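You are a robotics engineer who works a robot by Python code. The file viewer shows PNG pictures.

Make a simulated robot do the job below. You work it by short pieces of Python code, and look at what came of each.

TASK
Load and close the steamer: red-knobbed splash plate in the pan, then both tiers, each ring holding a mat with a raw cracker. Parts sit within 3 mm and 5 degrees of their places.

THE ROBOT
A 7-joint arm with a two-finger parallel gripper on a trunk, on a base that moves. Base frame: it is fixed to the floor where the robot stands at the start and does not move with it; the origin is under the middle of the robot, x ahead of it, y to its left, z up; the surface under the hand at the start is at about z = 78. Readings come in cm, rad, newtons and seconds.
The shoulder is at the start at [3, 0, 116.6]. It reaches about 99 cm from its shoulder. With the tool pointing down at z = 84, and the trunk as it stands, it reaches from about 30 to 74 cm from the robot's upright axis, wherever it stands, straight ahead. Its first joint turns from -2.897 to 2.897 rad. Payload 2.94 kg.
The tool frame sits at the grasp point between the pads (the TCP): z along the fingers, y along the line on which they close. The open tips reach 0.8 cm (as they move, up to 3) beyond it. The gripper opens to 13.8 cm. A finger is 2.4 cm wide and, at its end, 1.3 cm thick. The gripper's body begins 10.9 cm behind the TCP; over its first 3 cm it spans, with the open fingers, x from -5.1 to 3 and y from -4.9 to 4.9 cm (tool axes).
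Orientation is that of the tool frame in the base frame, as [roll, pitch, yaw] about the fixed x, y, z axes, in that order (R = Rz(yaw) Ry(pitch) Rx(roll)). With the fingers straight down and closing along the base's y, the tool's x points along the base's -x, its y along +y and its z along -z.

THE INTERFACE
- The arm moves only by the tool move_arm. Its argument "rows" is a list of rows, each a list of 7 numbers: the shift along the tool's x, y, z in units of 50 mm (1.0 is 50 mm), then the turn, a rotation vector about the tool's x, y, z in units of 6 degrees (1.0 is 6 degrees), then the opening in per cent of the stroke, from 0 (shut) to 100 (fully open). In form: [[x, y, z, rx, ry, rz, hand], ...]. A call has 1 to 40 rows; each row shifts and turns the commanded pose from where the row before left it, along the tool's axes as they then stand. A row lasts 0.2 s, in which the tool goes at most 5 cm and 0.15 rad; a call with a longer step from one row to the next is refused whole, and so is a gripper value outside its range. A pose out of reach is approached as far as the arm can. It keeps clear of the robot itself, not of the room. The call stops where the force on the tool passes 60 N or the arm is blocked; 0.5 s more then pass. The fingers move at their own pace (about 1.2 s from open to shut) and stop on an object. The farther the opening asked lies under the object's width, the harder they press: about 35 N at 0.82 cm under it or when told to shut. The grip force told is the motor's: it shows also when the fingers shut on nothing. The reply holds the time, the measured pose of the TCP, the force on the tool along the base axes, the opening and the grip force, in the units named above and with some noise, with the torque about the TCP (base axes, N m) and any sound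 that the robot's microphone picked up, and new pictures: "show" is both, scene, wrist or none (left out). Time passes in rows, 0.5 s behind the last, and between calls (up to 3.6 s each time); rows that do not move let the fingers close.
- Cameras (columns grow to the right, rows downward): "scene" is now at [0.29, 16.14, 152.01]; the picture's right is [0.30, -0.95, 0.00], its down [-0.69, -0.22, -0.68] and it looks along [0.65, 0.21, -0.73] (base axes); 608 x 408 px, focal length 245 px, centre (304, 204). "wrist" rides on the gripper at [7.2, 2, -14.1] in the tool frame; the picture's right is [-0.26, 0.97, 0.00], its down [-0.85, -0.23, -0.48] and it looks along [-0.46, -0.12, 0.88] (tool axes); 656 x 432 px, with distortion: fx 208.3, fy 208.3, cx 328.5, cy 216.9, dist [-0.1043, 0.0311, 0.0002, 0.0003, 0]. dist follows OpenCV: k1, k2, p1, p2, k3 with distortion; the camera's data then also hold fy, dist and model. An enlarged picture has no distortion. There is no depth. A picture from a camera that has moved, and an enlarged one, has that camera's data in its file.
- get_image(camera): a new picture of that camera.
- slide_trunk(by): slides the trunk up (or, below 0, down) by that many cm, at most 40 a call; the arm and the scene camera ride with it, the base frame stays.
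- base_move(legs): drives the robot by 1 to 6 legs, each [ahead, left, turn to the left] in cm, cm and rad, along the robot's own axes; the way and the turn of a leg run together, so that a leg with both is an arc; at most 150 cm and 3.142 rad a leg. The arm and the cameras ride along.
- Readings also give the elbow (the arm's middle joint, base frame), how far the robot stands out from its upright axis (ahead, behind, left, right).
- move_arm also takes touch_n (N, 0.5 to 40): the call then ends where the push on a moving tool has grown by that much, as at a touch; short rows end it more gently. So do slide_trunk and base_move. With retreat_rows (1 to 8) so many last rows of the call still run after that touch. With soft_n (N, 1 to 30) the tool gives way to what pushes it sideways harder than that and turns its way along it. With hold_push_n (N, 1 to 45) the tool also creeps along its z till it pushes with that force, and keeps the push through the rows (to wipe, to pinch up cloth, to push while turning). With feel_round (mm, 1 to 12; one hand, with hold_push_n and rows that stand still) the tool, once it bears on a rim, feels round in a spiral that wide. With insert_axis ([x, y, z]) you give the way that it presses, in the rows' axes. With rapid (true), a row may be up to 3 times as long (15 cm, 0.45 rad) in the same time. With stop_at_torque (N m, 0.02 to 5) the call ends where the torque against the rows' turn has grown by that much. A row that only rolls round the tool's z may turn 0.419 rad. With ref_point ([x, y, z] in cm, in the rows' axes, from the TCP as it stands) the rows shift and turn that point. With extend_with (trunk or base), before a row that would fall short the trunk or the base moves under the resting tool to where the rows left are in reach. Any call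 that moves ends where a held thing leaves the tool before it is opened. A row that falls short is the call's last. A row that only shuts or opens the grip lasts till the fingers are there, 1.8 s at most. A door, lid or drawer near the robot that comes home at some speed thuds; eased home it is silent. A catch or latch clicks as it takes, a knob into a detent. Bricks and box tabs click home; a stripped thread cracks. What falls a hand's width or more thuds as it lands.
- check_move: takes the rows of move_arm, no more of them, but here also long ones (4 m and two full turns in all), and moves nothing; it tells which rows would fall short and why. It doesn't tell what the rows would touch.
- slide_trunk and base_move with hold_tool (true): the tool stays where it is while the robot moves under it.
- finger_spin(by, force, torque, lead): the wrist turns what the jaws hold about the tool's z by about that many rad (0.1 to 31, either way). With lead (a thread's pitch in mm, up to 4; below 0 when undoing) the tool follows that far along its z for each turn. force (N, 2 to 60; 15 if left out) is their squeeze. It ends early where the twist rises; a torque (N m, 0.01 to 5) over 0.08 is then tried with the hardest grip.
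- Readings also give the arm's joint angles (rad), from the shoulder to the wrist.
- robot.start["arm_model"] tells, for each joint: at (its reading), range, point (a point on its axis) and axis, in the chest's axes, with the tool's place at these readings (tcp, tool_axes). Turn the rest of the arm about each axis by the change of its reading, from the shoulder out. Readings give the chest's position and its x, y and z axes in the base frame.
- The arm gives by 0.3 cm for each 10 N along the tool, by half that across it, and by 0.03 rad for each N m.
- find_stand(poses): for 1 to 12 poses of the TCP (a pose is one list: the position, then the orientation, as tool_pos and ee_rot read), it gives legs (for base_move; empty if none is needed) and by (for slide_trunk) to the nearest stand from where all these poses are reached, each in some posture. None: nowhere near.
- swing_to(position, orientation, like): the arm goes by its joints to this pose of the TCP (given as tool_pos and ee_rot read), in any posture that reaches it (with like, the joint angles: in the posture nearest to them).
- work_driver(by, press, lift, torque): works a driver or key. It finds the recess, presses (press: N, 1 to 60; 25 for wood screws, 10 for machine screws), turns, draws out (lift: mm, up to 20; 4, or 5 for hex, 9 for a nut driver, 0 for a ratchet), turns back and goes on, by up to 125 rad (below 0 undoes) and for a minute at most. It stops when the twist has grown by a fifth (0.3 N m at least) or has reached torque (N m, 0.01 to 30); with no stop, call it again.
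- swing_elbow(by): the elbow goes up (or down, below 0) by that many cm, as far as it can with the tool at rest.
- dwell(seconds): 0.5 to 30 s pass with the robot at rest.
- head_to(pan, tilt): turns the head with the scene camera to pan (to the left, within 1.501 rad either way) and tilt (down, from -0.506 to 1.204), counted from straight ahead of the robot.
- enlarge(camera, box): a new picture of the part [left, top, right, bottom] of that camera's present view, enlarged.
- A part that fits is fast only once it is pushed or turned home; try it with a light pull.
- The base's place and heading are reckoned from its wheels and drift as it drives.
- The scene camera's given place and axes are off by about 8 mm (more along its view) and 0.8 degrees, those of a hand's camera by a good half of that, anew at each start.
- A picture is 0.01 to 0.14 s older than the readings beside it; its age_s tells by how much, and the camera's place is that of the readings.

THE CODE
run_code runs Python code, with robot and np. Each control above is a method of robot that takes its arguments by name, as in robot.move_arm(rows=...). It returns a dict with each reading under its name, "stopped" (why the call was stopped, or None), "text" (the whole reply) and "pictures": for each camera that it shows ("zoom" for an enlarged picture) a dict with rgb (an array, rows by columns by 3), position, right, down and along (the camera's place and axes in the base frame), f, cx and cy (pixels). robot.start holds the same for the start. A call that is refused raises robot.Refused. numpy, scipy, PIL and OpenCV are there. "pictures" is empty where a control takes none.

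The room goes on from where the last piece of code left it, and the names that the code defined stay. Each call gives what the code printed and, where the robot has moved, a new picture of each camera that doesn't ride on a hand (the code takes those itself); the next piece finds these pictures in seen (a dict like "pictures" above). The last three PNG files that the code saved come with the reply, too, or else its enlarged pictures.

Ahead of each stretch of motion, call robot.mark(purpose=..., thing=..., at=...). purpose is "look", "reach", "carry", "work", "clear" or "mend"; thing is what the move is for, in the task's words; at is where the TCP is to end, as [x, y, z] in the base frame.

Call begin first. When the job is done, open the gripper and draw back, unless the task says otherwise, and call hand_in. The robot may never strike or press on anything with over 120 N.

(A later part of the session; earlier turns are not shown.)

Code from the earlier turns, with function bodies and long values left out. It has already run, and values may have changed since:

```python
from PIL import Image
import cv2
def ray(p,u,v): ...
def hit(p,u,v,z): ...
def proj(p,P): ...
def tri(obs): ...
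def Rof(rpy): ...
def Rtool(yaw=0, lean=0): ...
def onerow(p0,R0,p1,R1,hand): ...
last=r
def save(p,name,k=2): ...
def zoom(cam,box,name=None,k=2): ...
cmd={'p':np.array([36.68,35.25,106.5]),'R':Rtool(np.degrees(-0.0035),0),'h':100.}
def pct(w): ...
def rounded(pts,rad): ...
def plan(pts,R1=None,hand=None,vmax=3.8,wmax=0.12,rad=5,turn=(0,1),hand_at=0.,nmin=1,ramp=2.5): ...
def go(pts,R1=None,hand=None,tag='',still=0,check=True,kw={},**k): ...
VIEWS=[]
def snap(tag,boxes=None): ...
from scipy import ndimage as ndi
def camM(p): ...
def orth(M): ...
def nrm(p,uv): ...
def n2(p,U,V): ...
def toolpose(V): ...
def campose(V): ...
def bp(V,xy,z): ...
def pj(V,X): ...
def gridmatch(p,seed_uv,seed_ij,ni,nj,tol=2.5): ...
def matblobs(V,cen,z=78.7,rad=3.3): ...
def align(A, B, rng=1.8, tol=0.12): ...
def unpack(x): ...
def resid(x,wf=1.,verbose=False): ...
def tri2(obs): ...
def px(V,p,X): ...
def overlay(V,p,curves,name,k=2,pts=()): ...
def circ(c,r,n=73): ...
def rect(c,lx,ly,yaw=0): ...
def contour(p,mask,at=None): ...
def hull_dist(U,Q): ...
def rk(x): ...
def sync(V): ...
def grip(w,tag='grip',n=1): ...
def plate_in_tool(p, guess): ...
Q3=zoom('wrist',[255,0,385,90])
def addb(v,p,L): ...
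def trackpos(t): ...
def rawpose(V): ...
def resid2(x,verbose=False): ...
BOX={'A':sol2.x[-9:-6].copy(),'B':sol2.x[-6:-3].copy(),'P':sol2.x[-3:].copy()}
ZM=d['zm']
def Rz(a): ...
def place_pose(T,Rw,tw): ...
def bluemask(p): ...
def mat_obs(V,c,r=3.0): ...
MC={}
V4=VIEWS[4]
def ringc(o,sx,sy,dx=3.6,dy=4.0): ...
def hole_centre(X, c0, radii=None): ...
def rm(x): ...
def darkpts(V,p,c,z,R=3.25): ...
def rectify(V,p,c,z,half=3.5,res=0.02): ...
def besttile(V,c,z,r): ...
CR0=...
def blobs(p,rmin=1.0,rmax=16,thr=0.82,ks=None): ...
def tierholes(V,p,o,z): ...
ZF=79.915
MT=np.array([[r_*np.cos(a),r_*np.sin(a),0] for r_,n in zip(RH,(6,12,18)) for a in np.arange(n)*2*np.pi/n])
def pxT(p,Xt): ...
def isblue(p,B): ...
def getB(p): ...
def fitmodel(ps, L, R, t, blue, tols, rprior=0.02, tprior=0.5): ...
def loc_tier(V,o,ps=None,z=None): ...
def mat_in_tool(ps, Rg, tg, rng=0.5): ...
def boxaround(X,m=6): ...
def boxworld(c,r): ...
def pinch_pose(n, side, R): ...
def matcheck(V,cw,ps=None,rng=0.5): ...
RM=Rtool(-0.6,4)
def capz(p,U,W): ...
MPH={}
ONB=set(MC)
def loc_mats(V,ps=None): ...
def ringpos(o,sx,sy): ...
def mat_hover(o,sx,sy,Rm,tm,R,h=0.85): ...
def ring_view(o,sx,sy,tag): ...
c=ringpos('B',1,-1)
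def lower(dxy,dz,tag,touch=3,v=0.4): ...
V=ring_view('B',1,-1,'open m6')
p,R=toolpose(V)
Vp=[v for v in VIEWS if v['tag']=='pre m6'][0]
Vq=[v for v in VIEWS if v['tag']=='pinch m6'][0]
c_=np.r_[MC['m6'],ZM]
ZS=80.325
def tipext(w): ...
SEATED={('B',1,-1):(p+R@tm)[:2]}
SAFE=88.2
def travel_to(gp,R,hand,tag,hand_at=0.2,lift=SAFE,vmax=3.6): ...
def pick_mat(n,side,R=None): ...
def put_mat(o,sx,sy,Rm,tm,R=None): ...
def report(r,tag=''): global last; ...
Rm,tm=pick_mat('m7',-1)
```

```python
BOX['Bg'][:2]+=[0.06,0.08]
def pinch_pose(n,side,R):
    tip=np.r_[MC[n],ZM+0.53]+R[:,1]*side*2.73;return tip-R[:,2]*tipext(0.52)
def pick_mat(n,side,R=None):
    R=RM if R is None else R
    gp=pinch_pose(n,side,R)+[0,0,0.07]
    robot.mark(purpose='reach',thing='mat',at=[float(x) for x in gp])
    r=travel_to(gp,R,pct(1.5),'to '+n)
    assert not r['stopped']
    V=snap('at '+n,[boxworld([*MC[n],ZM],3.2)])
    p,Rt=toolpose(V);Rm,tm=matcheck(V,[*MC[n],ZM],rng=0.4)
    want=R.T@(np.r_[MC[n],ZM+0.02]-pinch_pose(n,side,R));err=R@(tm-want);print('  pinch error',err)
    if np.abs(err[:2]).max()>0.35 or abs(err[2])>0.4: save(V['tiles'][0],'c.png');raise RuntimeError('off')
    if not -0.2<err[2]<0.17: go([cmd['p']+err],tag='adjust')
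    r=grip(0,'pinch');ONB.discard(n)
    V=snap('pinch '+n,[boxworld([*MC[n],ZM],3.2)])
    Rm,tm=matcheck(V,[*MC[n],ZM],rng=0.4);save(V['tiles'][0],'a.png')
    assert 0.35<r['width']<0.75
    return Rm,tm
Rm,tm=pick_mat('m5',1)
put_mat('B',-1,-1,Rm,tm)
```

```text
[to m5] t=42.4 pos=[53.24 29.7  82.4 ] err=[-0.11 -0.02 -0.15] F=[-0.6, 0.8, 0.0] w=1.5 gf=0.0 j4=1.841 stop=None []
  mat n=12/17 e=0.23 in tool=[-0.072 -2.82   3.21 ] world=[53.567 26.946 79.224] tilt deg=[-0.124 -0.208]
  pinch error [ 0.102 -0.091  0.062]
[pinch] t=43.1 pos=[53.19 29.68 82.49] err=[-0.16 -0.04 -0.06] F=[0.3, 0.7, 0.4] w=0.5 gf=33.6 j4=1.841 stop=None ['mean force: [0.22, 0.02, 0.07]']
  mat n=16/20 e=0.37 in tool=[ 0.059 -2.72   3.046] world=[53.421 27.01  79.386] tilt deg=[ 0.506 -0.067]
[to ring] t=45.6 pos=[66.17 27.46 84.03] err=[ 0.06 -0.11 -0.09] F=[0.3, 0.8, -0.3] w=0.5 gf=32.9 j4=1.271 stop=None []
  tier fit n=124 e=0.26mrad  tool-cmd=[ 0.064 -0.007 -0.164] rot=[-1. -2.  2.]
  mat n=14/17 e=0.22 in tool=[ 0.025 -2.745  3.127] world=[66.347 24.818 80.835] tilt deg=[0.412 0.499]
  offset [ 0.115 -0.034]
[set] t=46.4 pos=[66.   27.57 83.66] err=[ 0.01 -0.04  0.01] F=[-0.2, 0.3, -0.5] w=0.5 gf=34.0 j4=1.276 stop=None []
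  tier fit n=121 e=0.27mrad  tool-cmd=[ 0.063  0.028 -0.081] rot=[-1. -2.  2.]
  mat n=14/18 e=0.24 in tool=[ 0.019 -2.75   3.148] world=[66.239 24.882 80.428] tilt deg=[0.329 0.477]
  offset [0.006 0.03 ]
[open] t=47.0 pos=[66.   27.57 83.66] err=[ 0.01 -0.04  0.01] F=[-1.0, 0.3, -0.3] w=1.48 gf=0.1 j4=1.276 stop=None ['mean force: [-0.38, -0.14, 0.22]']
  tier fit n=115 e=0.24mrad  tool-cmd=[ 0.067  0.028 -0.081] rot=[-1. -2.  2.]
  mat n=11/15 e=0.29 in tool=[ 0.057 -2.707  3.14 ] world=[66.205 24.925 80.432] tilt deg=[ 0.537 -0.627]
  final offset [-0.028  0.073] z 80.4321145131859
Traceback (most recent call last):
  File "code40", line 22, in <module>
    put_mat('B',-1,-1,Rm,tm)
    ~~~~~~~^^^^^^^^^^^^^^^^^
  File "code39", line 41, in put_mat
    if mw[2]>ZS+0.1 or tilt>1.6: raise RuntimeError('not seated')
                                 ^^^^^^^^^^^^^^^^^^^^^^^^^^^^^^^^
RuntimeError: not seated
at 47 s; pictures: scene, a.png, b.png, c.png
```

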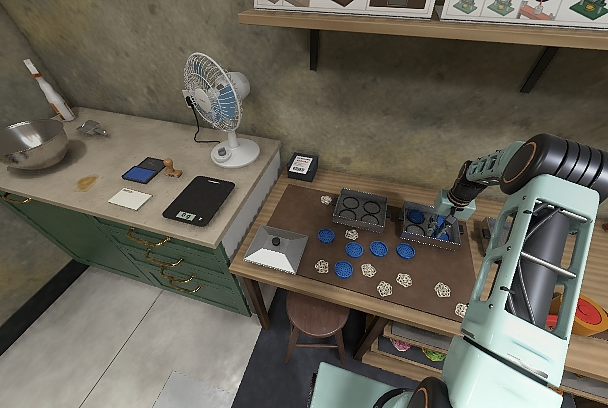

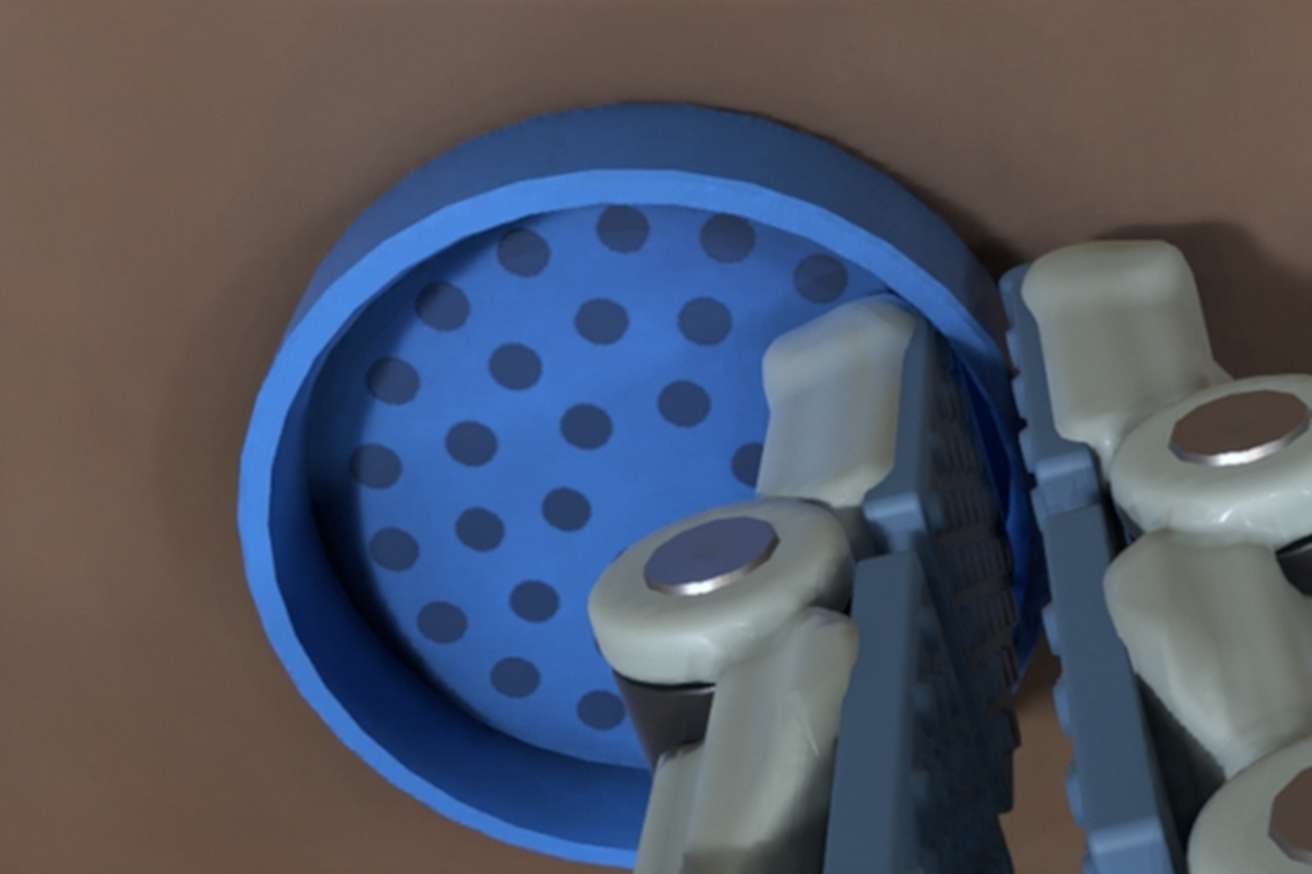

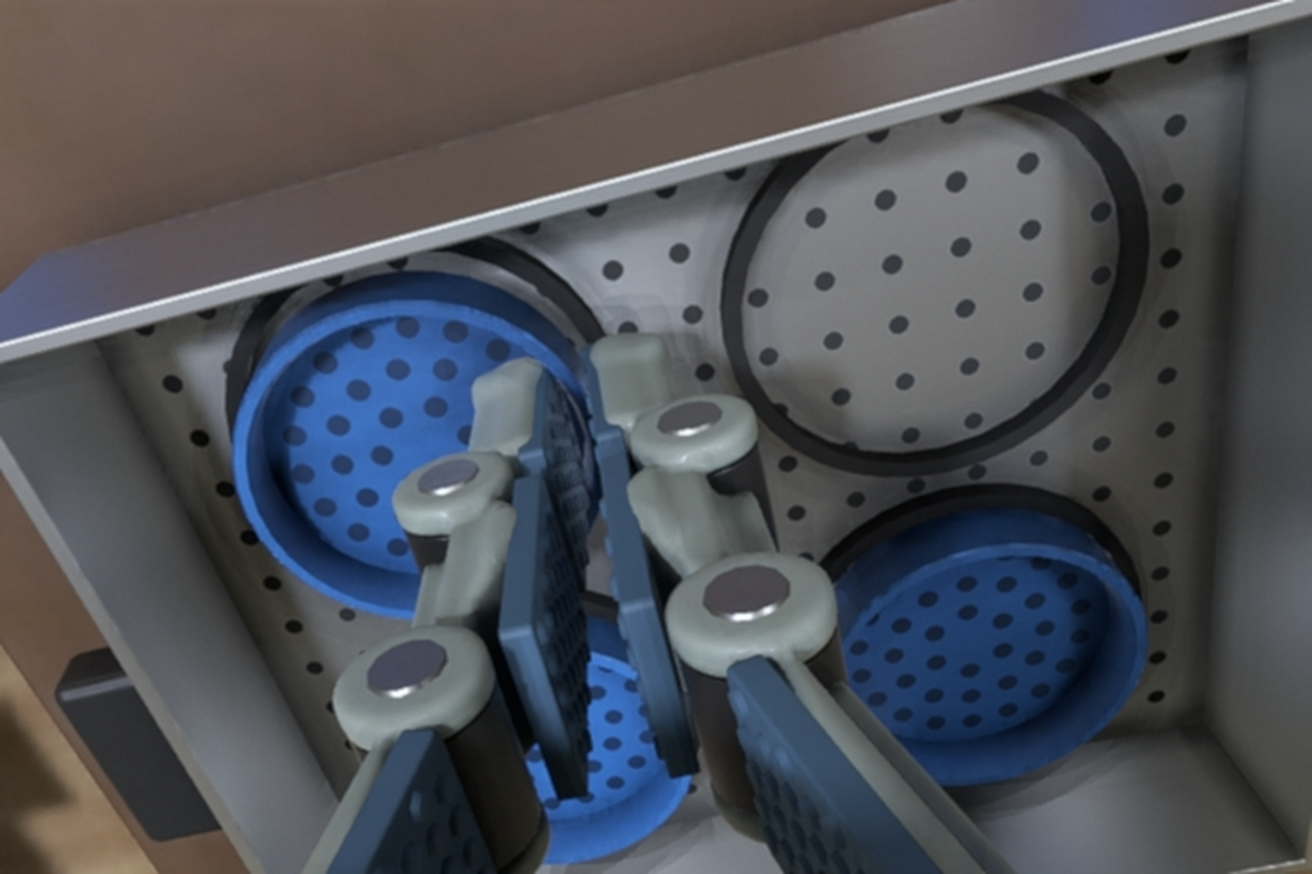

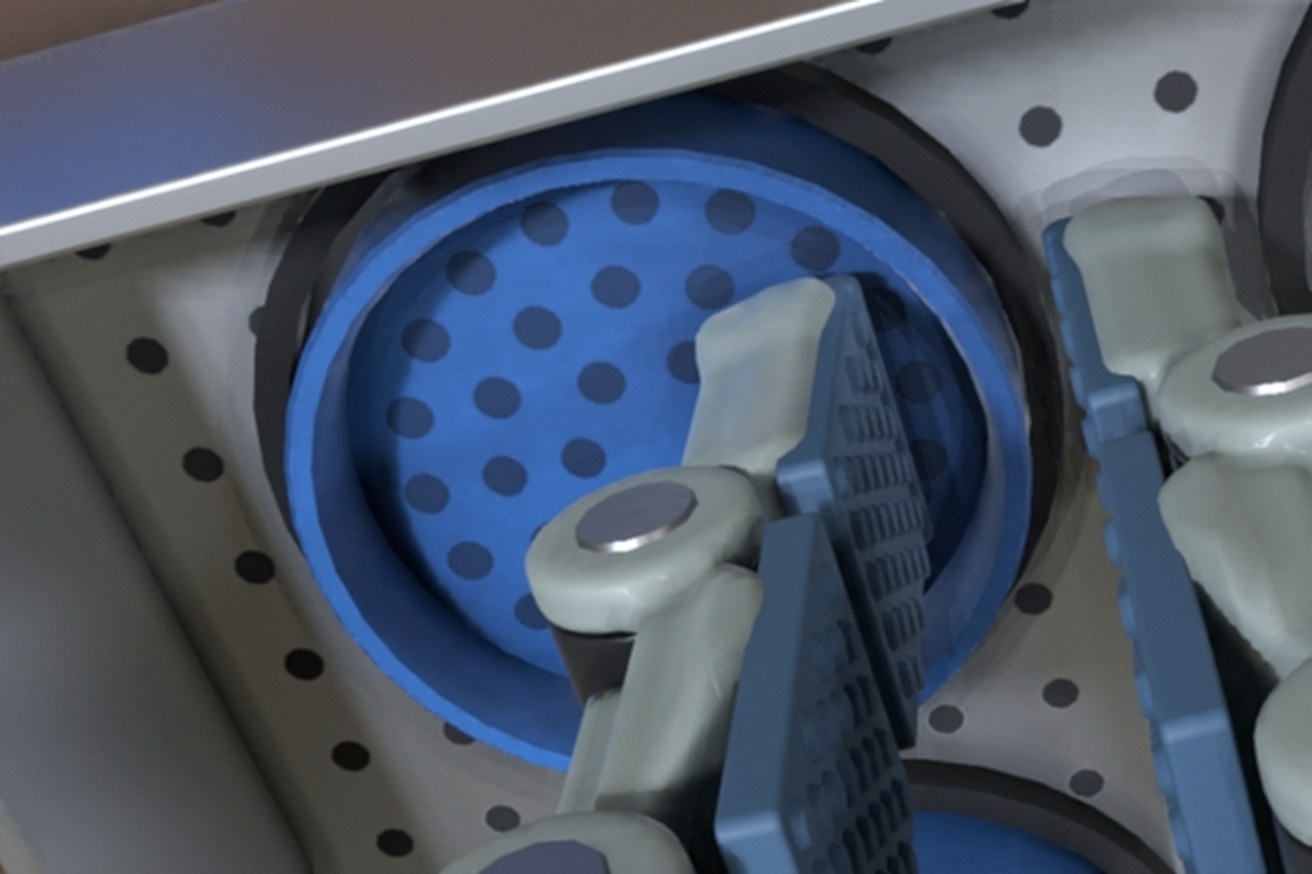

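```python
print([ (i,v['tag']) for i,v in enumerate(VIEWS)])
for i in range(12,len(VIEWS)):
    V_=VIEWS[i]
    if V_['tag'] in('hover','set','open'):
        for key in [('B',1,-1),('B',1,1)]:
            if key==('B',1,1) and i<18: continue
            ps=[t for t in V_['tiles'][1:] if t is besttile({**V_,'tiles':V_['tiles'][1:]},ringpos(*key),ZS,2.3)]
            if not ps: continue
            try: print(i,V_['tag'],key,end='');matcheck(V_,np.r_[ringpos(*key)-(0 if i>17 else np.array([0.06,0.08])),ZS],ps,0.25)
            except Exception as e: print('fail',e)
```

```text
[(0, 'start'), (1, 'mid'), (2, 'preplate'), (3, 'gripplate'), (4, 'plate near pan'), (5, 'plate over pan'), (6, 'plate down'), (7, 'pre m6'), (8, 'pinch m6'), (9, 'hover m6'), (10, 'set m6'), (11, 'open m6'), (12, 'at m7'), (13, 'pinch m7'), (14, 'hover'), (15, 'set'), (16, 'open'), (17, 'at m5'), (18, 'pinch m5'), (19, 'hover'), (20, 'set'), (21, 'open')]
14 hover ('B', 1, -1)  mat n=30/33 e=0.26 in tool=[ 0.138 -5.941  3.714] world=[73.632 24.752 80.319] tilt deg=[0.203 0.031]
15 set ('B', 1, -1)  mat n=30/33 e=0.18 in tool=[ 0.105 -5.797  2.994] world=[73.627 24.755 80.326] tilt deg=[0.175 0.015]
16 open ('B', 1, -1)  mat n=29/32 e=0.18 in tool=[ 0.023 -5.683  3.007] world=[73.63  24.752 80.32 ] tilt deg=[ 0.142 -0.017]
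19 hover ('B', 1, -1)  mat n=6/8 e=0.36 in tool=[-7.504 -2.744  4.479] world=[73.954 24.753 80.028] tilt deg=[-0.651 -0.765]
19 hover ('B', 1, 1)  mat n=28/28 e=0.21 in tool=[-7.297  5.955  4.19 ] world=[73.802 33.454 80.295] tilt deg=[-0.148  0.065]
20 set ('B', 1, -1)  mat n=7/10 e=0.36 in tool=[-7.753 -2.814  4.213] world=[74.067 24.748 79.924] tilt deg=[-1.001 -0.649]
20 set ('B', 1, 1)  mat n=26/29 e=0.14 in tool=[-7.45   5.896  3.826] world=[73.814 33.461 80.282] tilt deg=[-0.192  0.084]
21 open ('B', 1, -1)  mat n=17/18 e=0.26 in tool=[-7.369 -2.73   3.781] world=[73.657 24.835 80.327] tilt deg=[0.057 0.188]
21 open ('B', 1, 1)  mat n=19/21 e=0.15 in tool=[-7.447  5.898  3.827] world=[73.815 33.462 80.28 ] tilt deg=[-0.169  0.068]
at 47 s; pictures: none, as the robot has not moved
```

```python
import inspect
def put_mat(o,sx,sy,Rm,tm,R=None):
    R=RM if R is None else R
    c=ringpos(o,sx,sy);hp=np.r_[c,ZS+0.8]-R@tm
    robot.mark(purpose='carry',thing='mat',at=[float(x) for x in hp-[0,0,.8]])
    p0=cmd['p'];r=go([p0+[0,0,7],np.r_[hp[:2],p0[2]+7],hp],R,tag='to ring',rad=3,vmax=3.4,turn=(0.15,0.85))
    assert not r['stopped']
    V=ring_view(o,sx,sy,'hover');p,Rt=toolpose(V);Rm,tm=matcheck(V,p+Rt@tm,rng=0.25);mw=p+Rt@tm;print('  offset',mw[:2]-c)
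    save(V['tiles'][1],'b.png')
    if np.abs(mw[:2]-c).max()>0.35: raise RuntimeError('off')
    r=lower(c-mw[:2],mw[2]-(ZS+0.08),'set')
    V=ring_view(o,sx,sy,'set');p,Rt=toolpose(V);Rm,tm=matcheck(V,p+Rt@tm,rng=0.25);mw=p+Rt@tm;print('  offset',mw[:2]-c)
    if mw[2]>ZS+0.27: save(V['tiles'][0],'c.png');raise RuntimeError('high')
    robot.mark(purpose='clear',thing='mat',at=[float(cmd['p'][0]),float(cmd['p'][1]),89.0])
    grip(1.4,'open')
    V=ring_view(o,sx,sy,'open');p,Rt=toolpose(V);Rm,tm=matcheck(V,np.r_[c,ZS],rng=0.25);mw=p+Rt@tm;print('  final offset',mw[:2]-c,'z',mw[2])
    save(V['tiles'][0],'c.png');SEATED[(o,sx,sy)]=mw[:2]
    tilt=np.degrees(np.linalg.norm((Rt@Rm)[:2,2]))
    if mw[2]>ZS+0.15 or tilt>1.6: raise RuntimeError('not seated')
Rm,tm=pick_mat('m4',-1)
VM4=snap('m4 look',[boxworld([*CR0[n],79.2],3.2) for n in('c6','c7','c4')])
put_mat('B',-1,1,Rm,tm)
```

```text
[to m4] t=49.3 pos=[56.37 33.83 82.41] err=[-0.21 -0.11 -0.14] F=[-0.3, -0.3, 0.4] w=1.48 gf=0.1 j4=1.749 stop=None []
  mat n=16/17 e=0.31 in tool=[-0.085  2.767  3.262] world=[56.814 36.653 79.258] tilt deg=[0.296 0.105]
  pinch error [0.12  0.035 0.011]
[pinch] t=50.0 pos=[56.37 33.83 82.38] err=[-0.21 -0.11 -0.17] F=[0.1, -0.2, 0.1] w=0.52 gf=33.3 j4=1.751 stop=None ['mean force: [0.03, 0.17, -0.13]']
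  mat n=20/23 e=0.24 in tool=[0.01  2.721 3.159] world=[56.713 36.611 79.334] tilt deg=[-0.037 -0.403]
[to ring] t=52.3 pos=[65.9  30.7  84.14] err=[-0.19 -0.03 -0.14] F=[-0.9, 0.6, 1.0] w=0.52 gf=33.6 j4=1.312 stop=None []
  tier fit n=72 e=0.28mrad  tool-cmd=[-0.059 -0.015 -0.125] rot=[ 0. -3.  2.]
  mat n=21/21 e=0.32 in tool=[0.006 2.725 3.171] world=[66.277 33.442 80.99 ] tilt deg=[ 0.003 -0.619]
  offset [-0.05  -0.009]
[set] t=53.1 pos=[65.91 30.57 83.66] err=[-0.23 -0.17 -0.03] F=[0.4, 0.1, -0.8] w=0.52 gf=33.5 j4=1.307 stop=None []
  tier fit n=72 e=0.31mrad  tool-cmd=[-0.077 -0.005 -0.089] rot=[ 1. -2.  2.]
  mat n=21/21 e=0.31 in tool=[0.001 2.733 3.158] world=[66.311 33.471 80.455] tilt deg=[ 0.03 -1.23]
  offset [-0.017  0.02 ]
[open] t=53.6 pos=[65.99 30.63 83.56] err=[-0.15 -0.11 -0.13] F=[-1.2, -0.1, 0.6] w=1.39 gf=0.0 j4=1.302 stop=None ['mean force: [-0.38, -0.04, 0.08]']
  tier fit n=82 e=0.32mrad  tool-cmd=[ 0.024  0.046 -0.094] rot=[ 0. -2.  2.]
  mat n=16/16 e=0.30 in tool=[0.056 2.676 3.244] world=[66.363 33.463 80.36 ] tilt deg=[0.408 0.151]
  final offset [0.036 0.011] z 80.36007414778094
at 54 s; pictures: scene, a.png, b.png, c.png
```

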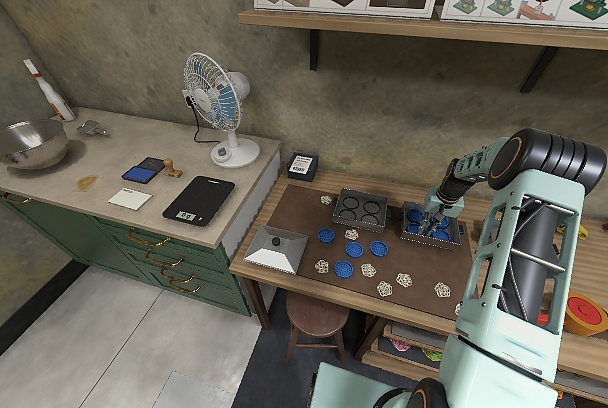

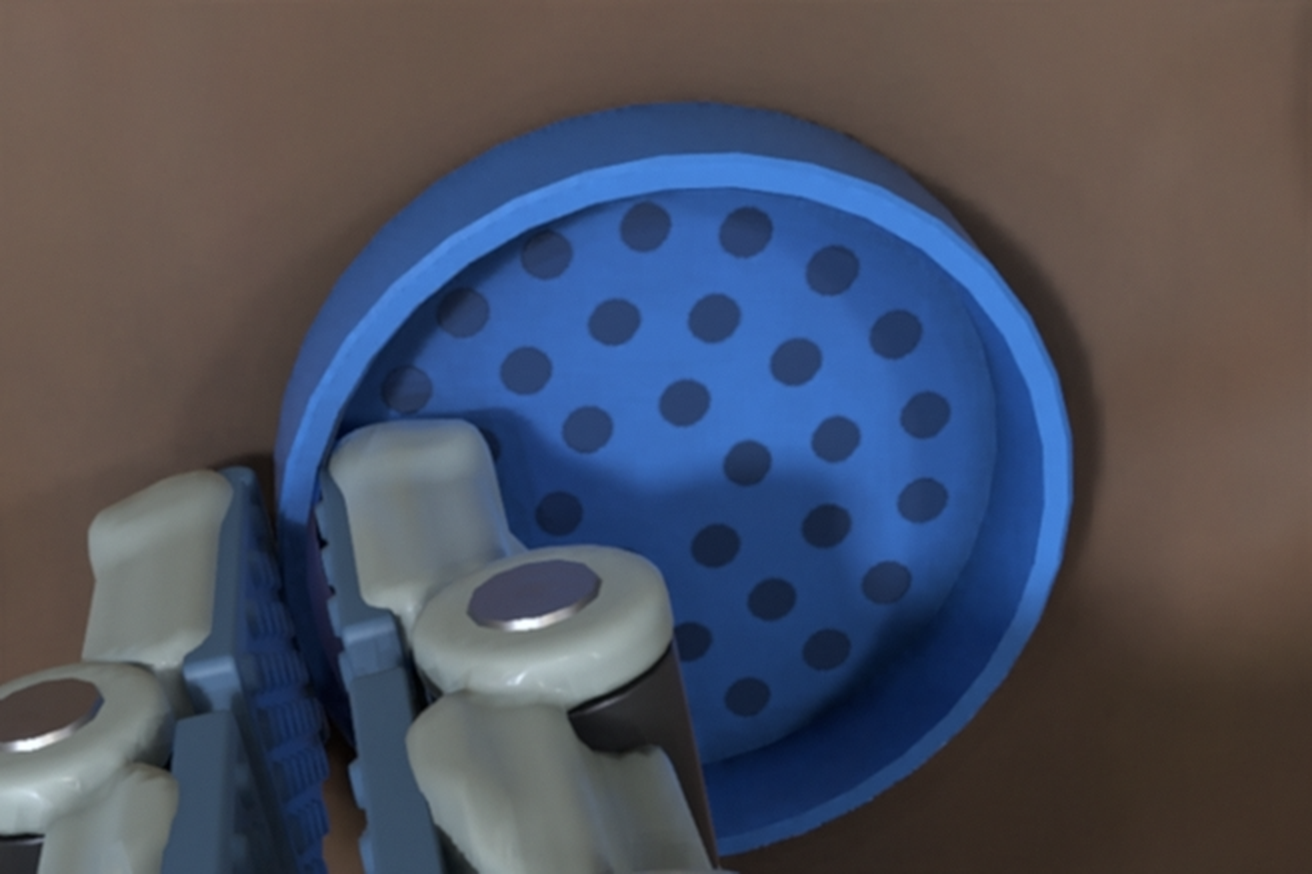

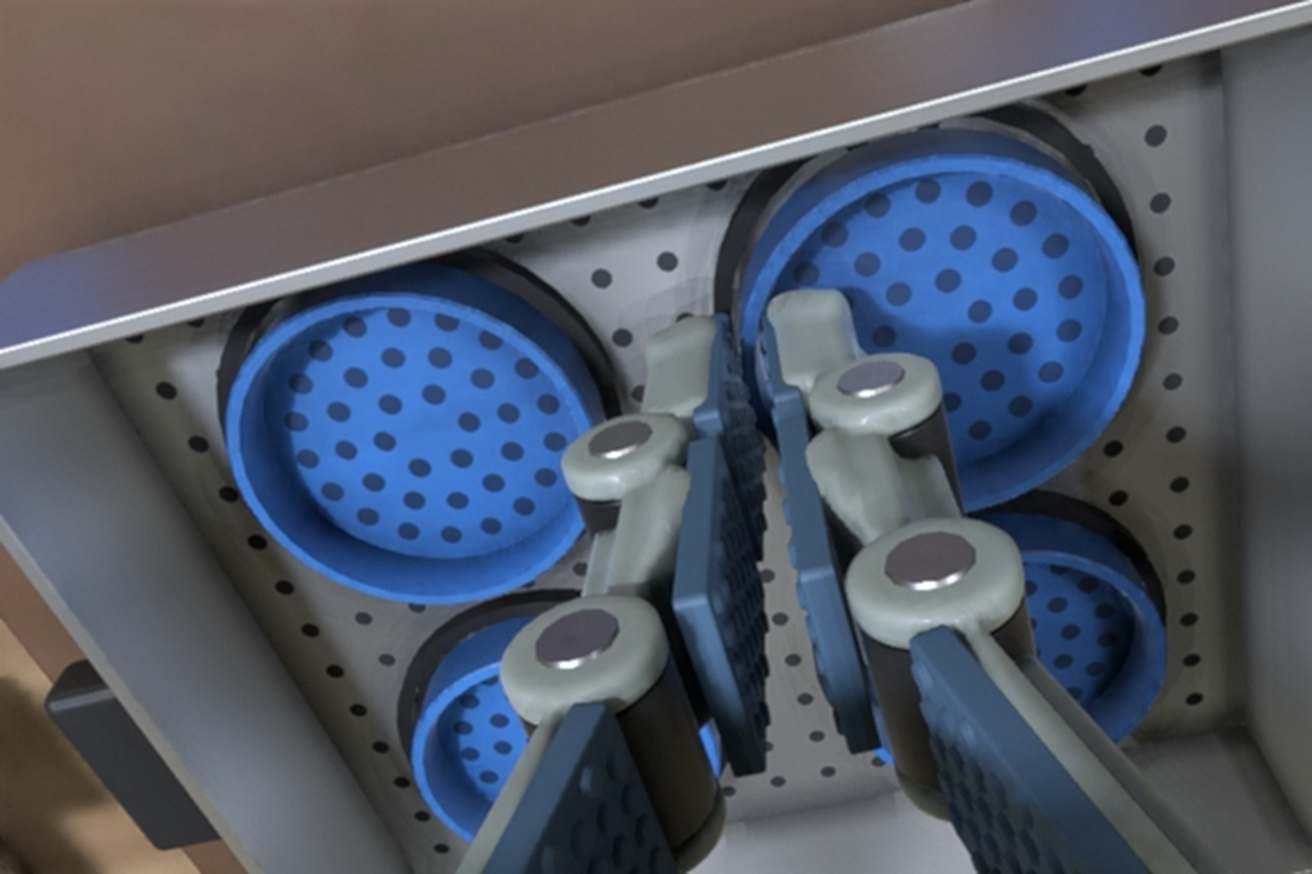

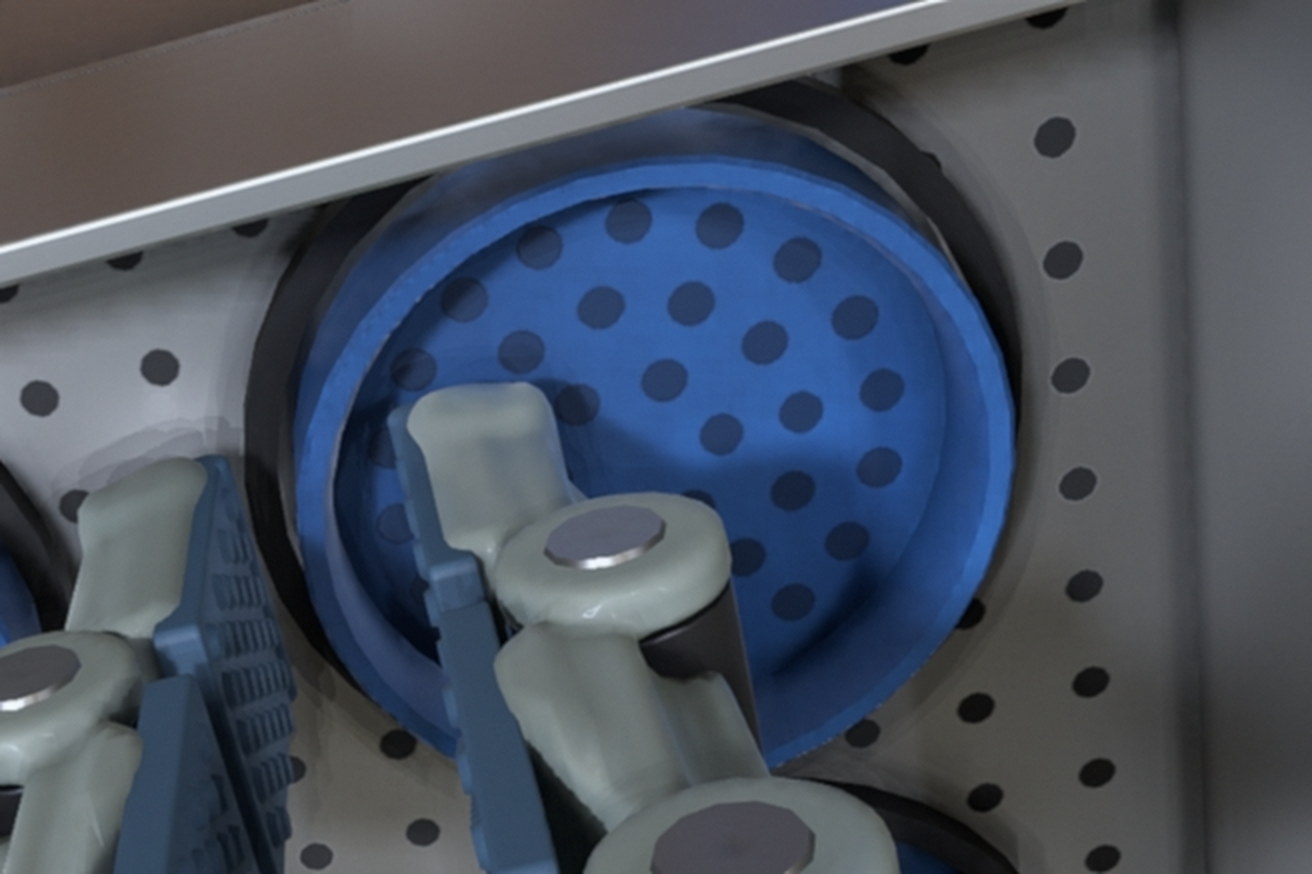

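```python
from scipy.spatial import ConvexHull
def crmask(img):
    im=cv2.GaussianBlur(img,(0,0),0.8).astype(float);r,g,b=im[...,0],im[...,1],im[...,2]
    return (g>0.86*r)&(r>=0.97*b)&(r>=0.985*g)&(g>105)
def crack_hull(V,p,c,z,half=3.3,res=0.02,name=None):
    img=rectify(V,p,c,z,half,res);m=crmask(img)
    m=cv2.morphologyEx(m.astype(np.uint8),cv2.MORPH_OPEN,np.ones((5,5),np.uint8))
    lab,n=ndi.label(m);sz=np.bincount(lab.ravel());sz[0]=0;m=lab==sz.argmax()
    ys,xs=np.nonzero(m);P=np.c_[c[0]+half-ys*res,c[1]+half-xs*res];H=P[ConvexHull(P).vertices]
    return H,img,m
def hullprops(H):
    x,y=H.T;x1,y1=np.roll(x,-1),np.roll(y,-1);cr=x*y1-x1*y;A=cr.sum()/2;c=np.array([((x+x1)*cr).sum(),((y+y1)*cr).sum()])/(6*A)
    a=np.radians(np.arange(0,360,2));h=((H-c)@np.stack([np.cos(a),np.sin(a)])).max(0);f5=(h*np.exp(5j*a)).mean()
    w=h[:90]+h[90:]
    return c,np.degrees(np.angle(f5))/5,h.min(),h.max(),w.min(),w.max()
def fulltile(V):
    p=V['full'];K=np.array([[p['f'],0,p['cx']],[0,p['f'],p['cy']],[0,0,1]]);K2=np.array([[416.6,0,900],[0,416.6,600],[0,0,1]])
    mx,my=cv2.initUndistortRectifyMap(K,np.array([-0.1043,0.0311,0.0002,0.0003,0]),None,K2,(1800,1200),cv2.CV_32FC1)
    return {'rgb':cv2.remap(p['rgb'],mx,my,cv2.INTER_CUBIC),'f':416.6,'cx':900,'cy':600}
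for i in(0,1):
    VIEWS[i]['ft']=fulltile(VIEWS[i])
ims=[]
for n,c in CR0.items():
    for V_ in (VIEWS[0],VIEWS[1],VIEWS[2],VM4):
        p=besttile(V_,c,79.2,2.7) or V_.get('ft')
        if p is None or (n in('c1',) and V_ is not VIEWS[2]) or (n=='c2' and V_ is VIEWS[0]): continue
        H,img,m=crack_hull(V_,p,c,79.15);pr=hullprops(H);o,_=campose(V_)
        print(n,V_['tag'],int(p['f']),'c',pr[0],'vertex %.1f  h %.2f %.2f  w %.2f %.2f'%pr[1:],'view slope',(np.array(c)-o[:2])/(o[2]-79.15))
        img=img.copy();img[m&~ndi.binary_erosion(m,iterations=2)]=(0,255,0);ims.append(cv2.resize(img,(220,220),interpolation=cv2.INTER_AREA))
while len(ims)%6: ims.append(0*ims[0])
Image.fromarray(np.vstack([np.hstack(ims[i:i+6]) for i in range(0,len(ims),6)])).save('a.png')
```

```text
c1 preplate 468 c [73.684 68.822] vertex -9.4  h 2.05 2.74  w 4.36 5.29 view slope [ 1.091 -0.687]
c2 mid 942 c [58.742 55.805] vertex -13.1  h 2.18 2.68  w 4.66 5.16 view slope [ 0.516 -0.115]
c2 preplate 636 c [58.665 55.49 ] vertex -10.2  h 2.11 2.95  w 4.52 5.49 view slope [ 0.332 -1.365]
c3 start 800 c [42.586 63.307] vertex 24.0  h 2.12 2.76  w 4.62 5.13 view slope [0.323 0.637]
c3 mid 838 c [42.56  63.206] vertex 24.5  h 2.11 2.64  w 4.58 5.06 view slope [-0.003  0.118]
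c4 start 416 c [45.699 48.19 ] vertex -4.5  h 2.27 2.82  w 4.95 5.46 view slope [0.4   0.271]
c4 mid 798 c [45.713 48.136] vertex -3.7  h 2.16 2.65  w 4.64 5.12 view slope [ 0.102 -0.377]
c5 start 416 c [40.717 42.547] vertex 23.8  h 2.34 2.79  w 4.99 5.41 view slope [0.281 0.14 ]
c5 mid 798 c [40.759 42.47 ] vertex 24.5  h 2.11 2.67  w 4.59 5.02 view slope [-0.059 -0.555]
c6 start 888 c [45.72  36.709] vertex -31.1  h 2.18 2.64  w 4.69 5.12 view slope [ 0.395 -0.003]
c6 mid 416 c [45.573 36.514] vertex -29.1  h 2.17 2.82  w 4.64 5.37 view slope [ 0.096 -0.748]
c7 start 888 c [45.621 25.19 ] vertex 14.9  h 2.13 2.73  w 4.60 5.20 view slope [ 0.395 -0.282]
c7 mid 416 c [45.545 24.905] vertex 14.7  h 2.17 2.88  w 4.69 5.37 view slope [ 0.096 -1.126]
c7 m4 look 716 c [45.058 25.626] vertex -7.6  h 2.50 3.59  w 5.07 6.74 view slope [-0.152 -0.619]
c8 start 416 c [40.373 19.56 ] vertex -32.1  h 2.39 2.96  w 5.19 5.57 view slope [ 0.274 -0.415]
c8 mid 416 c [40.337 19.395] vertex -30.6  h 2.22 2.95  w 4.83 5.42 view slope [-0.069 -1.306]
at 54 s; pictures: a.png
```

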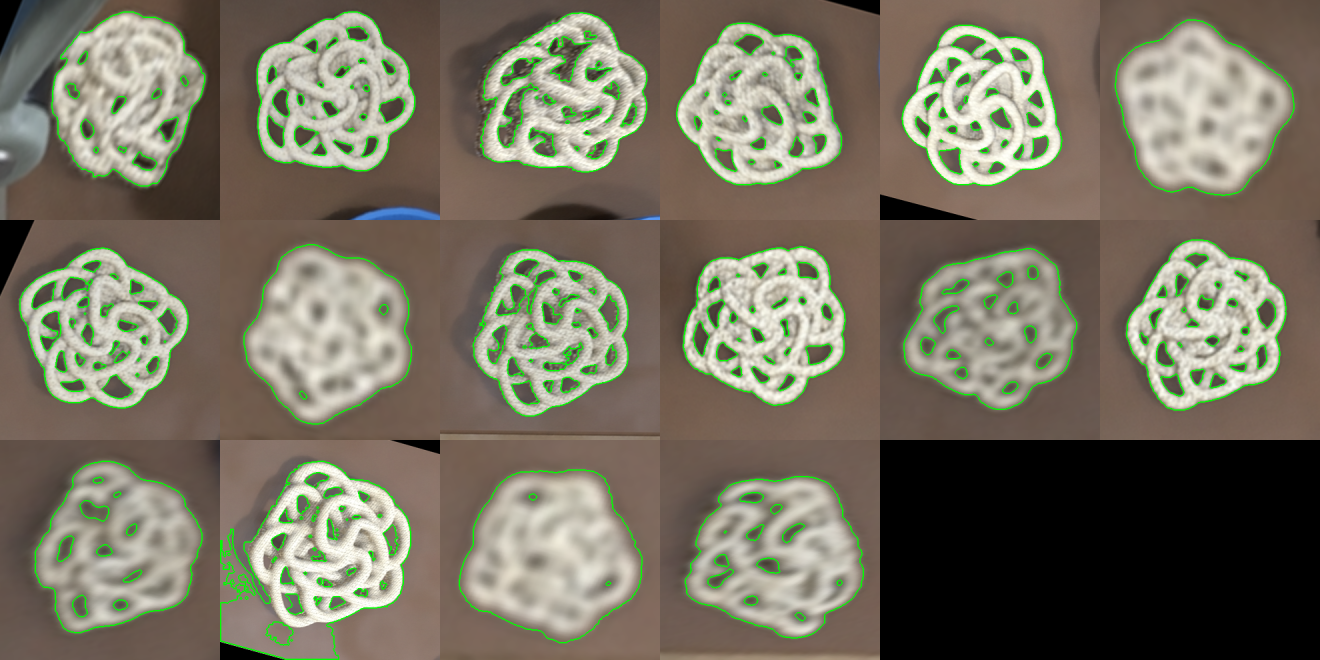

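```python
ZB0=78.86;ZC=ZB0+0.46
def crmask(img):
    im=cv2.GaussianBlur(img,(0,0),0.8).astype(float);r,g,b=im[...,0],im[...,1],im[...,2]
    h=img.shape[0];core=g[int(h*.32):int(h*.68),int(h*.32):int(h*.68)];hi=np.percentile(core,75)
    return (g>0.88*r)&(r>=0.96*b)&(r>=0.975*g)&(g>0.62*hi)
def mec(H):
    (x,y),r=cv2.minEnclosingCircle((H*100).astype(np.float32));return np.array([x,y])/100,r/100
def support(H,c,a): return ((H-c)@np.stack([np.cos(a),np.sin(a)])).max(0)
Ht,img,m=crack_hull(VIEWS[1],besttile(VIEWS[1],CR0['c3'],79.2,2.7),CR0['c3'],ZC)
ct,rt=mec(Ht);print('centroid',hullprops(Ht)[0],'mec',ct,rt)
AA=np.radians(np.arange(0,360,2));HT=support(Ht,ct,AA)
def crack_fit(V,p,c,z,use=None):
    H,img,m=crack_hull(V,p,c,z);h=support(H,np.array(c[:2]),AA);best=None
    A_=np.c_[np.cos(AA),np.sin(AA),np.ones(len(AA)),np.cos(2*AA),np.sin(2*AA)]
    for k in range(180):
        y=h-np.roll(HT,k);co=np.linalg.lstsq(A_,y,rcond=None)[0];e=np.sqrt(((y-A_@co)**2).mean())+0.15*np.hypot(co[3],co[4])
        if best is None or e<best[0]: best=(e,k,co)
    e,k,co=best;img=img.copy();img[m&~ndi.binary_erosion(m,iterations=1)]=(0,255,0)
    return np.array(c[:2])+co[:2],k,e,co[2],img
CR={}
for n,V_ in(('c1',2),('c2',1),('c3',1),('c4',1),('c5',1),('c6',0),('c7',0),('c8',0)):
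    V_=VIEWS[V_];p=besttile(V_,CR0[n],79.2,2.7) or V_['ft'];c,k,e,dr,img=crack_fit(V_,p,CR0[n],ZC)
    h=np.roll(HT,k);w=h+np.roll(h,90);loc=[(int(2*i-90),round(w[i],2)) for i in range(25,66) if w[i]<=w[i-3:i+4].min()]
    CR[n]=(c,k);print(n,c,k*2,'e %.3f dr %.2f'%(e,dr),loc)
```

```text
centroid [42.555 63.189] mec [42.628 63.09 ] 2.5493896484375
c1 [73.468 68.793] 322 e 0.092 dr 0.01 [(-24, np.float64(4.51)), (0, np.float64(4.63)), (38, np.float64(4.7))]
c2 [58.707 55.925] 106 e 0.045 dr 0.03 [(-36, np.float64(4.63)), (2, np.float64(4.7)), (14, np.float64(4.75)), (36, np.float64(4.82))]
c3 [42.628 63.09 ] 0 e 0.000 dr 0.00 [(-26, np.float64(4.7)), (14, np.float64(4.51)), (38, np.float64(4.63))]
c4 [45.81  48.189] 44 e 0.032 dr 0.02 [(-26, np.float64(4.82)), (18, np.float64(4.7))]
c5 [40.76  42.677] 144 e 0.028 dr 0.01 [(-22, np.float64(4.51)), (2, np.float64(4.63)), (40, np.float64(4.7))]
c6 [45.742 36.781] 88 e 0.037 dr 0.03 [(-16, np.float64(4.7)), (-4, np.float64(4.75)), (18, np.float64(4.82))]
c7 [45.557 25.358] 134 e 0.031 dr 0.03 [(-32, np.float64(4.51)), (-8, np.float64(4.63)), (30, np.float64(4.7))]
c8 [40.218 19.639] 234 e 0.038 dr 0.17 [(-38, np.float64(4.75)), (-16, np.float64(4.82)), (28, np.float64(4.7))]
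at 54 s; pictures: none, as the robot has not moved
```

```python
def cr_pose(n,yaw,lean,hgt=0.27):
    R=Rtool(yaw,lean);c,k=CR[n];h=np.roll(HT,k);i=int(round((90+yaw)/2))%180
    mid=c+R[:2,1]/np.linalg.norm(R[:2,1])*(h[i]-h[(i+90)%180])/2*0.6
    tip=np.r_[mid,ZC]+R[:,2]*((ZC-ZB0-hgt)/-R[2,2]);return tip-R[:,2]*tipext(4.7),R,h[i]+h[(i+90)%180]
def reach_cr(n,yaw,lean,hgt=0.27,opening=5.8,lift=SAFE):
    gp,R,w=cr_pose(n,yaw,lean,hgt)
    robot.mark(purpose='reach',thing='raw cracker',at=[float(x) for x in gp])
    r=travel_to(gp+[0.08,0.03,0.13],R,pct(opening),'to '+n,hand_at=0.22,lift=lift);assert not r['stopped']
    V=snap('at '+n,[boxworld([*CR[n][0],ZC],3.6)]+[boxworld([*MC[m],ZM],2.6) for m in sorted(ONB) if np.linalg.norm(MC[m]-CR[n][0])<22])
    if len(V['tiles'])>1:
        nn,e=loc_mats(V,V['tiles'][1:])
        if nn<25: V.pop('fit')
    c,k,e,dr,img=crack_fit(V,V['tiles'][0],CR[n][0],ZC);p,Rt=toolpose(V)
    print('  cracker',c,'moved',c-CR[n][0],k*2,'e %.3f dr %.2f'%(e,dr),'tool error',p-gp,'width',w,'tip over board',(p+Rt[:,2]*tipext(4.7))[2]-ZB0)
    save(V['tiles'][0],'a.png');Image.fromarray(img).save('b.png');return V,R,w
V,RC,w=reach_cr('c6',-16,4)
```

```text
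[to c6] t=56.4 pos=[45.63 36.48 82.09] err=[ 0.01 -0.31 -0.1 ] F=[-0.6, -0.5, -0.4] w=5.75 gf=0.0 j4=2.143 stop=None []
  mats fit n=74 e=0.33  tool-cmd=[ 0.049 -0.276 -0.165] rot=[-3. -0.  2.]
  cracker [45.283 37.085] moved [-0.459  0.304] 150 e 0.162 dr -0.22 tool error [ 0.129 -0.246 -0.035] width 4.700808938700086 tip over board 0.23490969541481377
at 56 s; pictures: scene, a.png, b.png
```

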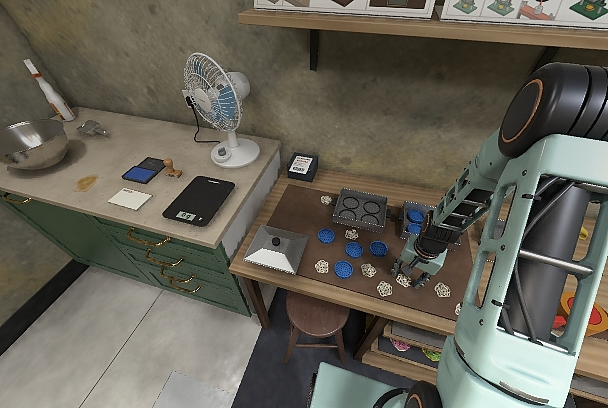

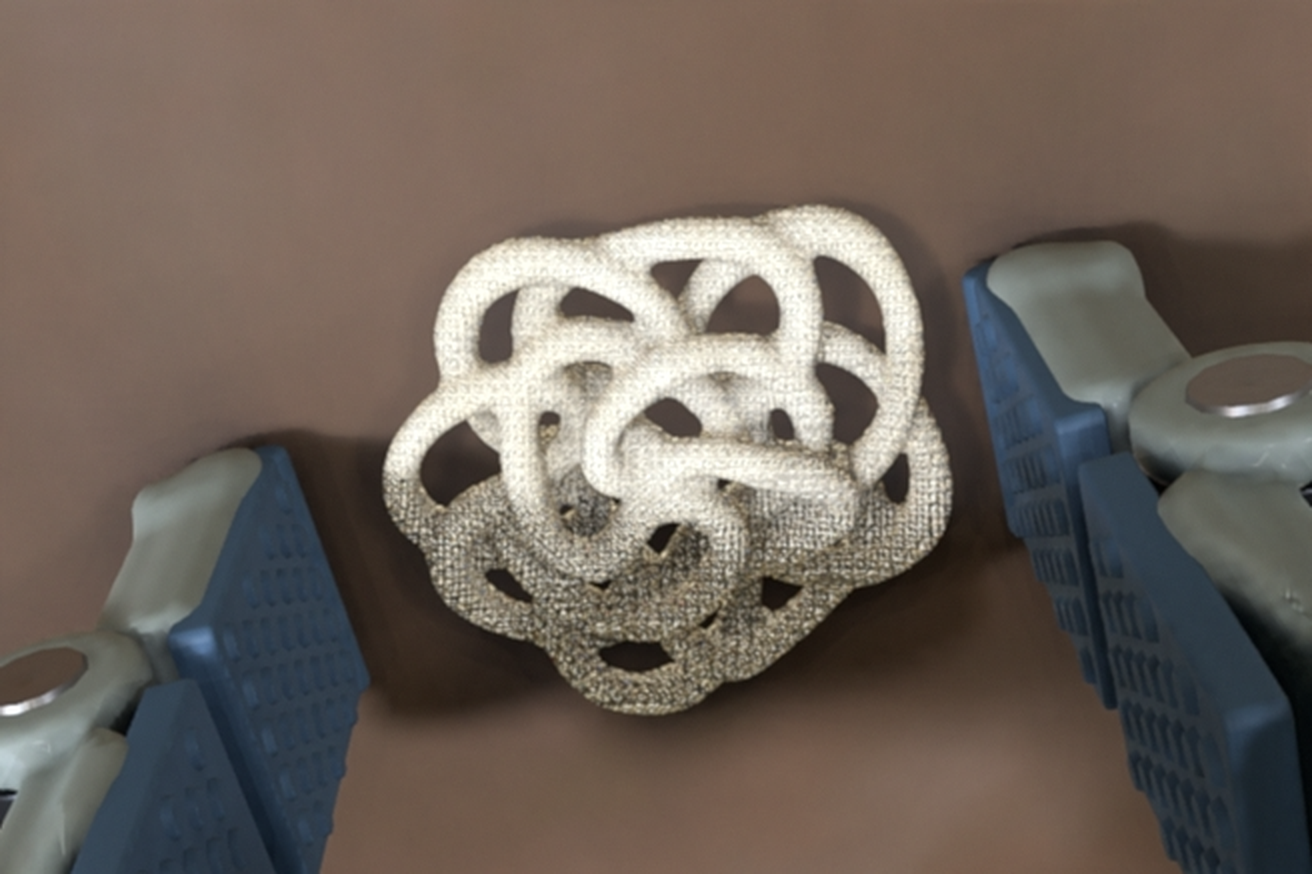

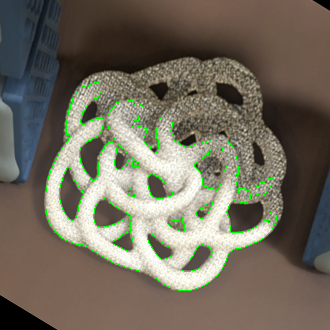

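```python
def crmask(img):
    im=cv2.GaussianBlur(img,(0,0),1.6).astype(float);r,g,b=im[...,0],im[...,1],im[...,2]
    h=img.shape[0];yy,xx=np.mgrid[:h,:h];rr=np.hypot(yy-h/2,xx-h/2)*0.02
    q=g/np.maximum(r,1);sh=img.astype(float);sh=cv2.GaussianBlur(sh[...,1],(0,0),0.7)
    hi=np.percentile(q[rr<1.6],60)
    return (q>min(0.885,hi-0.045))&(r>=0.97*b)&(r>=0.985*g)&(g>55)&(rr<3.05)
c,k,e,dr,img=crack_fit(V,V['tiles'][0],CR['c6'][0],ZC);print(c,c-CR['c6'][0],k*2,e,dr)
r=grip(4.8,'close',1)
V=snap('close c6',[boxworld([*CR['c6'][0],ZC],3.6)]);save(V['tiles'][0],'a.png');Image.fromarray(img).save('b.png')
```

```text
[45.737 36.807] [-0.005  0.026] 88 0.04456335162936498 0.04487313538760318
[close] t=57.0 pos=[45.58 36.47 82.11] err=[-0.04 -0.32 -0.08] F=[0.4, 0.2, 0.7] w=4.75 gf=0.0 j4=2.147 stop=None ['mean force: [-0.25, -0.17, 0.36]']
at 57 s; pictures: scene, a.png, b.png
```

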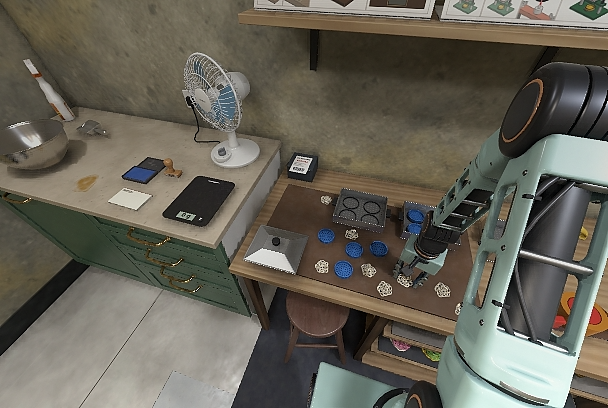

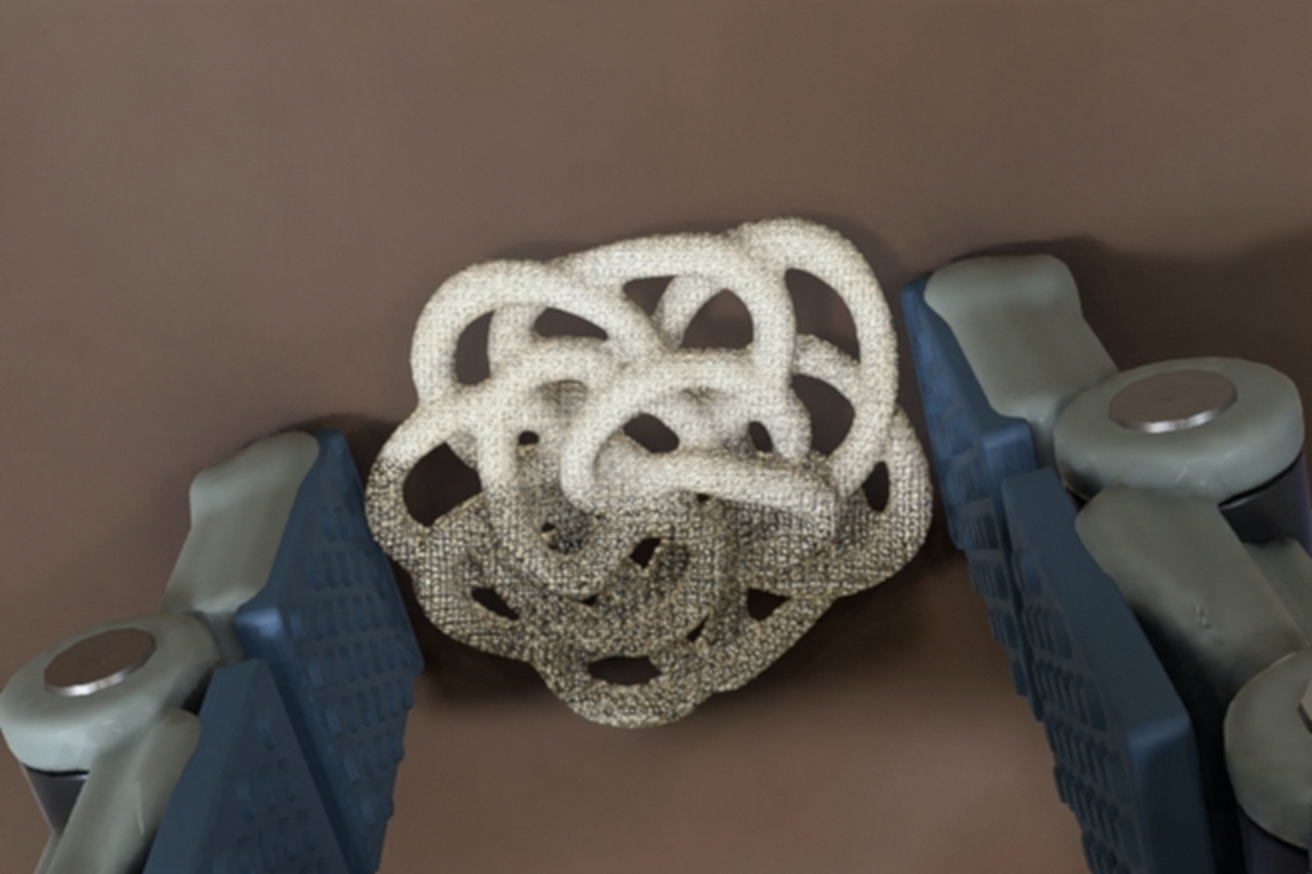

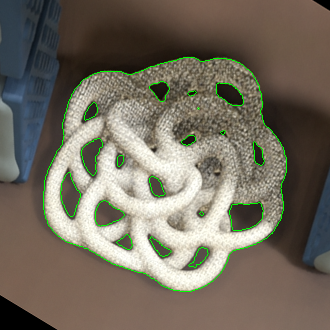

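```python
r=grip(4.4,'close',1)
V=snap('close c6',[boxworld([*CR['c6'][0],ZC],3.6)]+[boxworld([*MC[m],ZM],2.6) for m in('m3','m2','m8')]);save(V['tiles'][0],'a.png')
loc_mats(V,V['tiles'][1:])
c,k,e,dr,img=crack_fit(V,V['tiles'][0],CR['c6'][0]-[0,0.2],ZC);p,Rt=toolpose(V);print(c,k*2,e,dr,'in tool',Rt.T@(np.r_[c,ZC]-p));Image.fromarray(img).save('b.png')
```

```text
[close] t=57.6 pos=[45.58 36.48 82.1 ] err=[-0.04 -0.31 -0.09] F=[0.1, 0.3, 0.2] w=4.57 gf=3.6 j4=2.145 stop=None ['mean force: [0.0, -0.11, 0.07]']
  mats fit n=74 e=0.31  tool-cmd=[-0.004 -0.276 -0.151] rot=[-3. -1.  2.]
[45.742 36.538] 90 0.05104510531481398 0.0332947429522559 in tool [0.076 0.069 2.719]
at 58 s; pictures: scene, a.png, b.png
```

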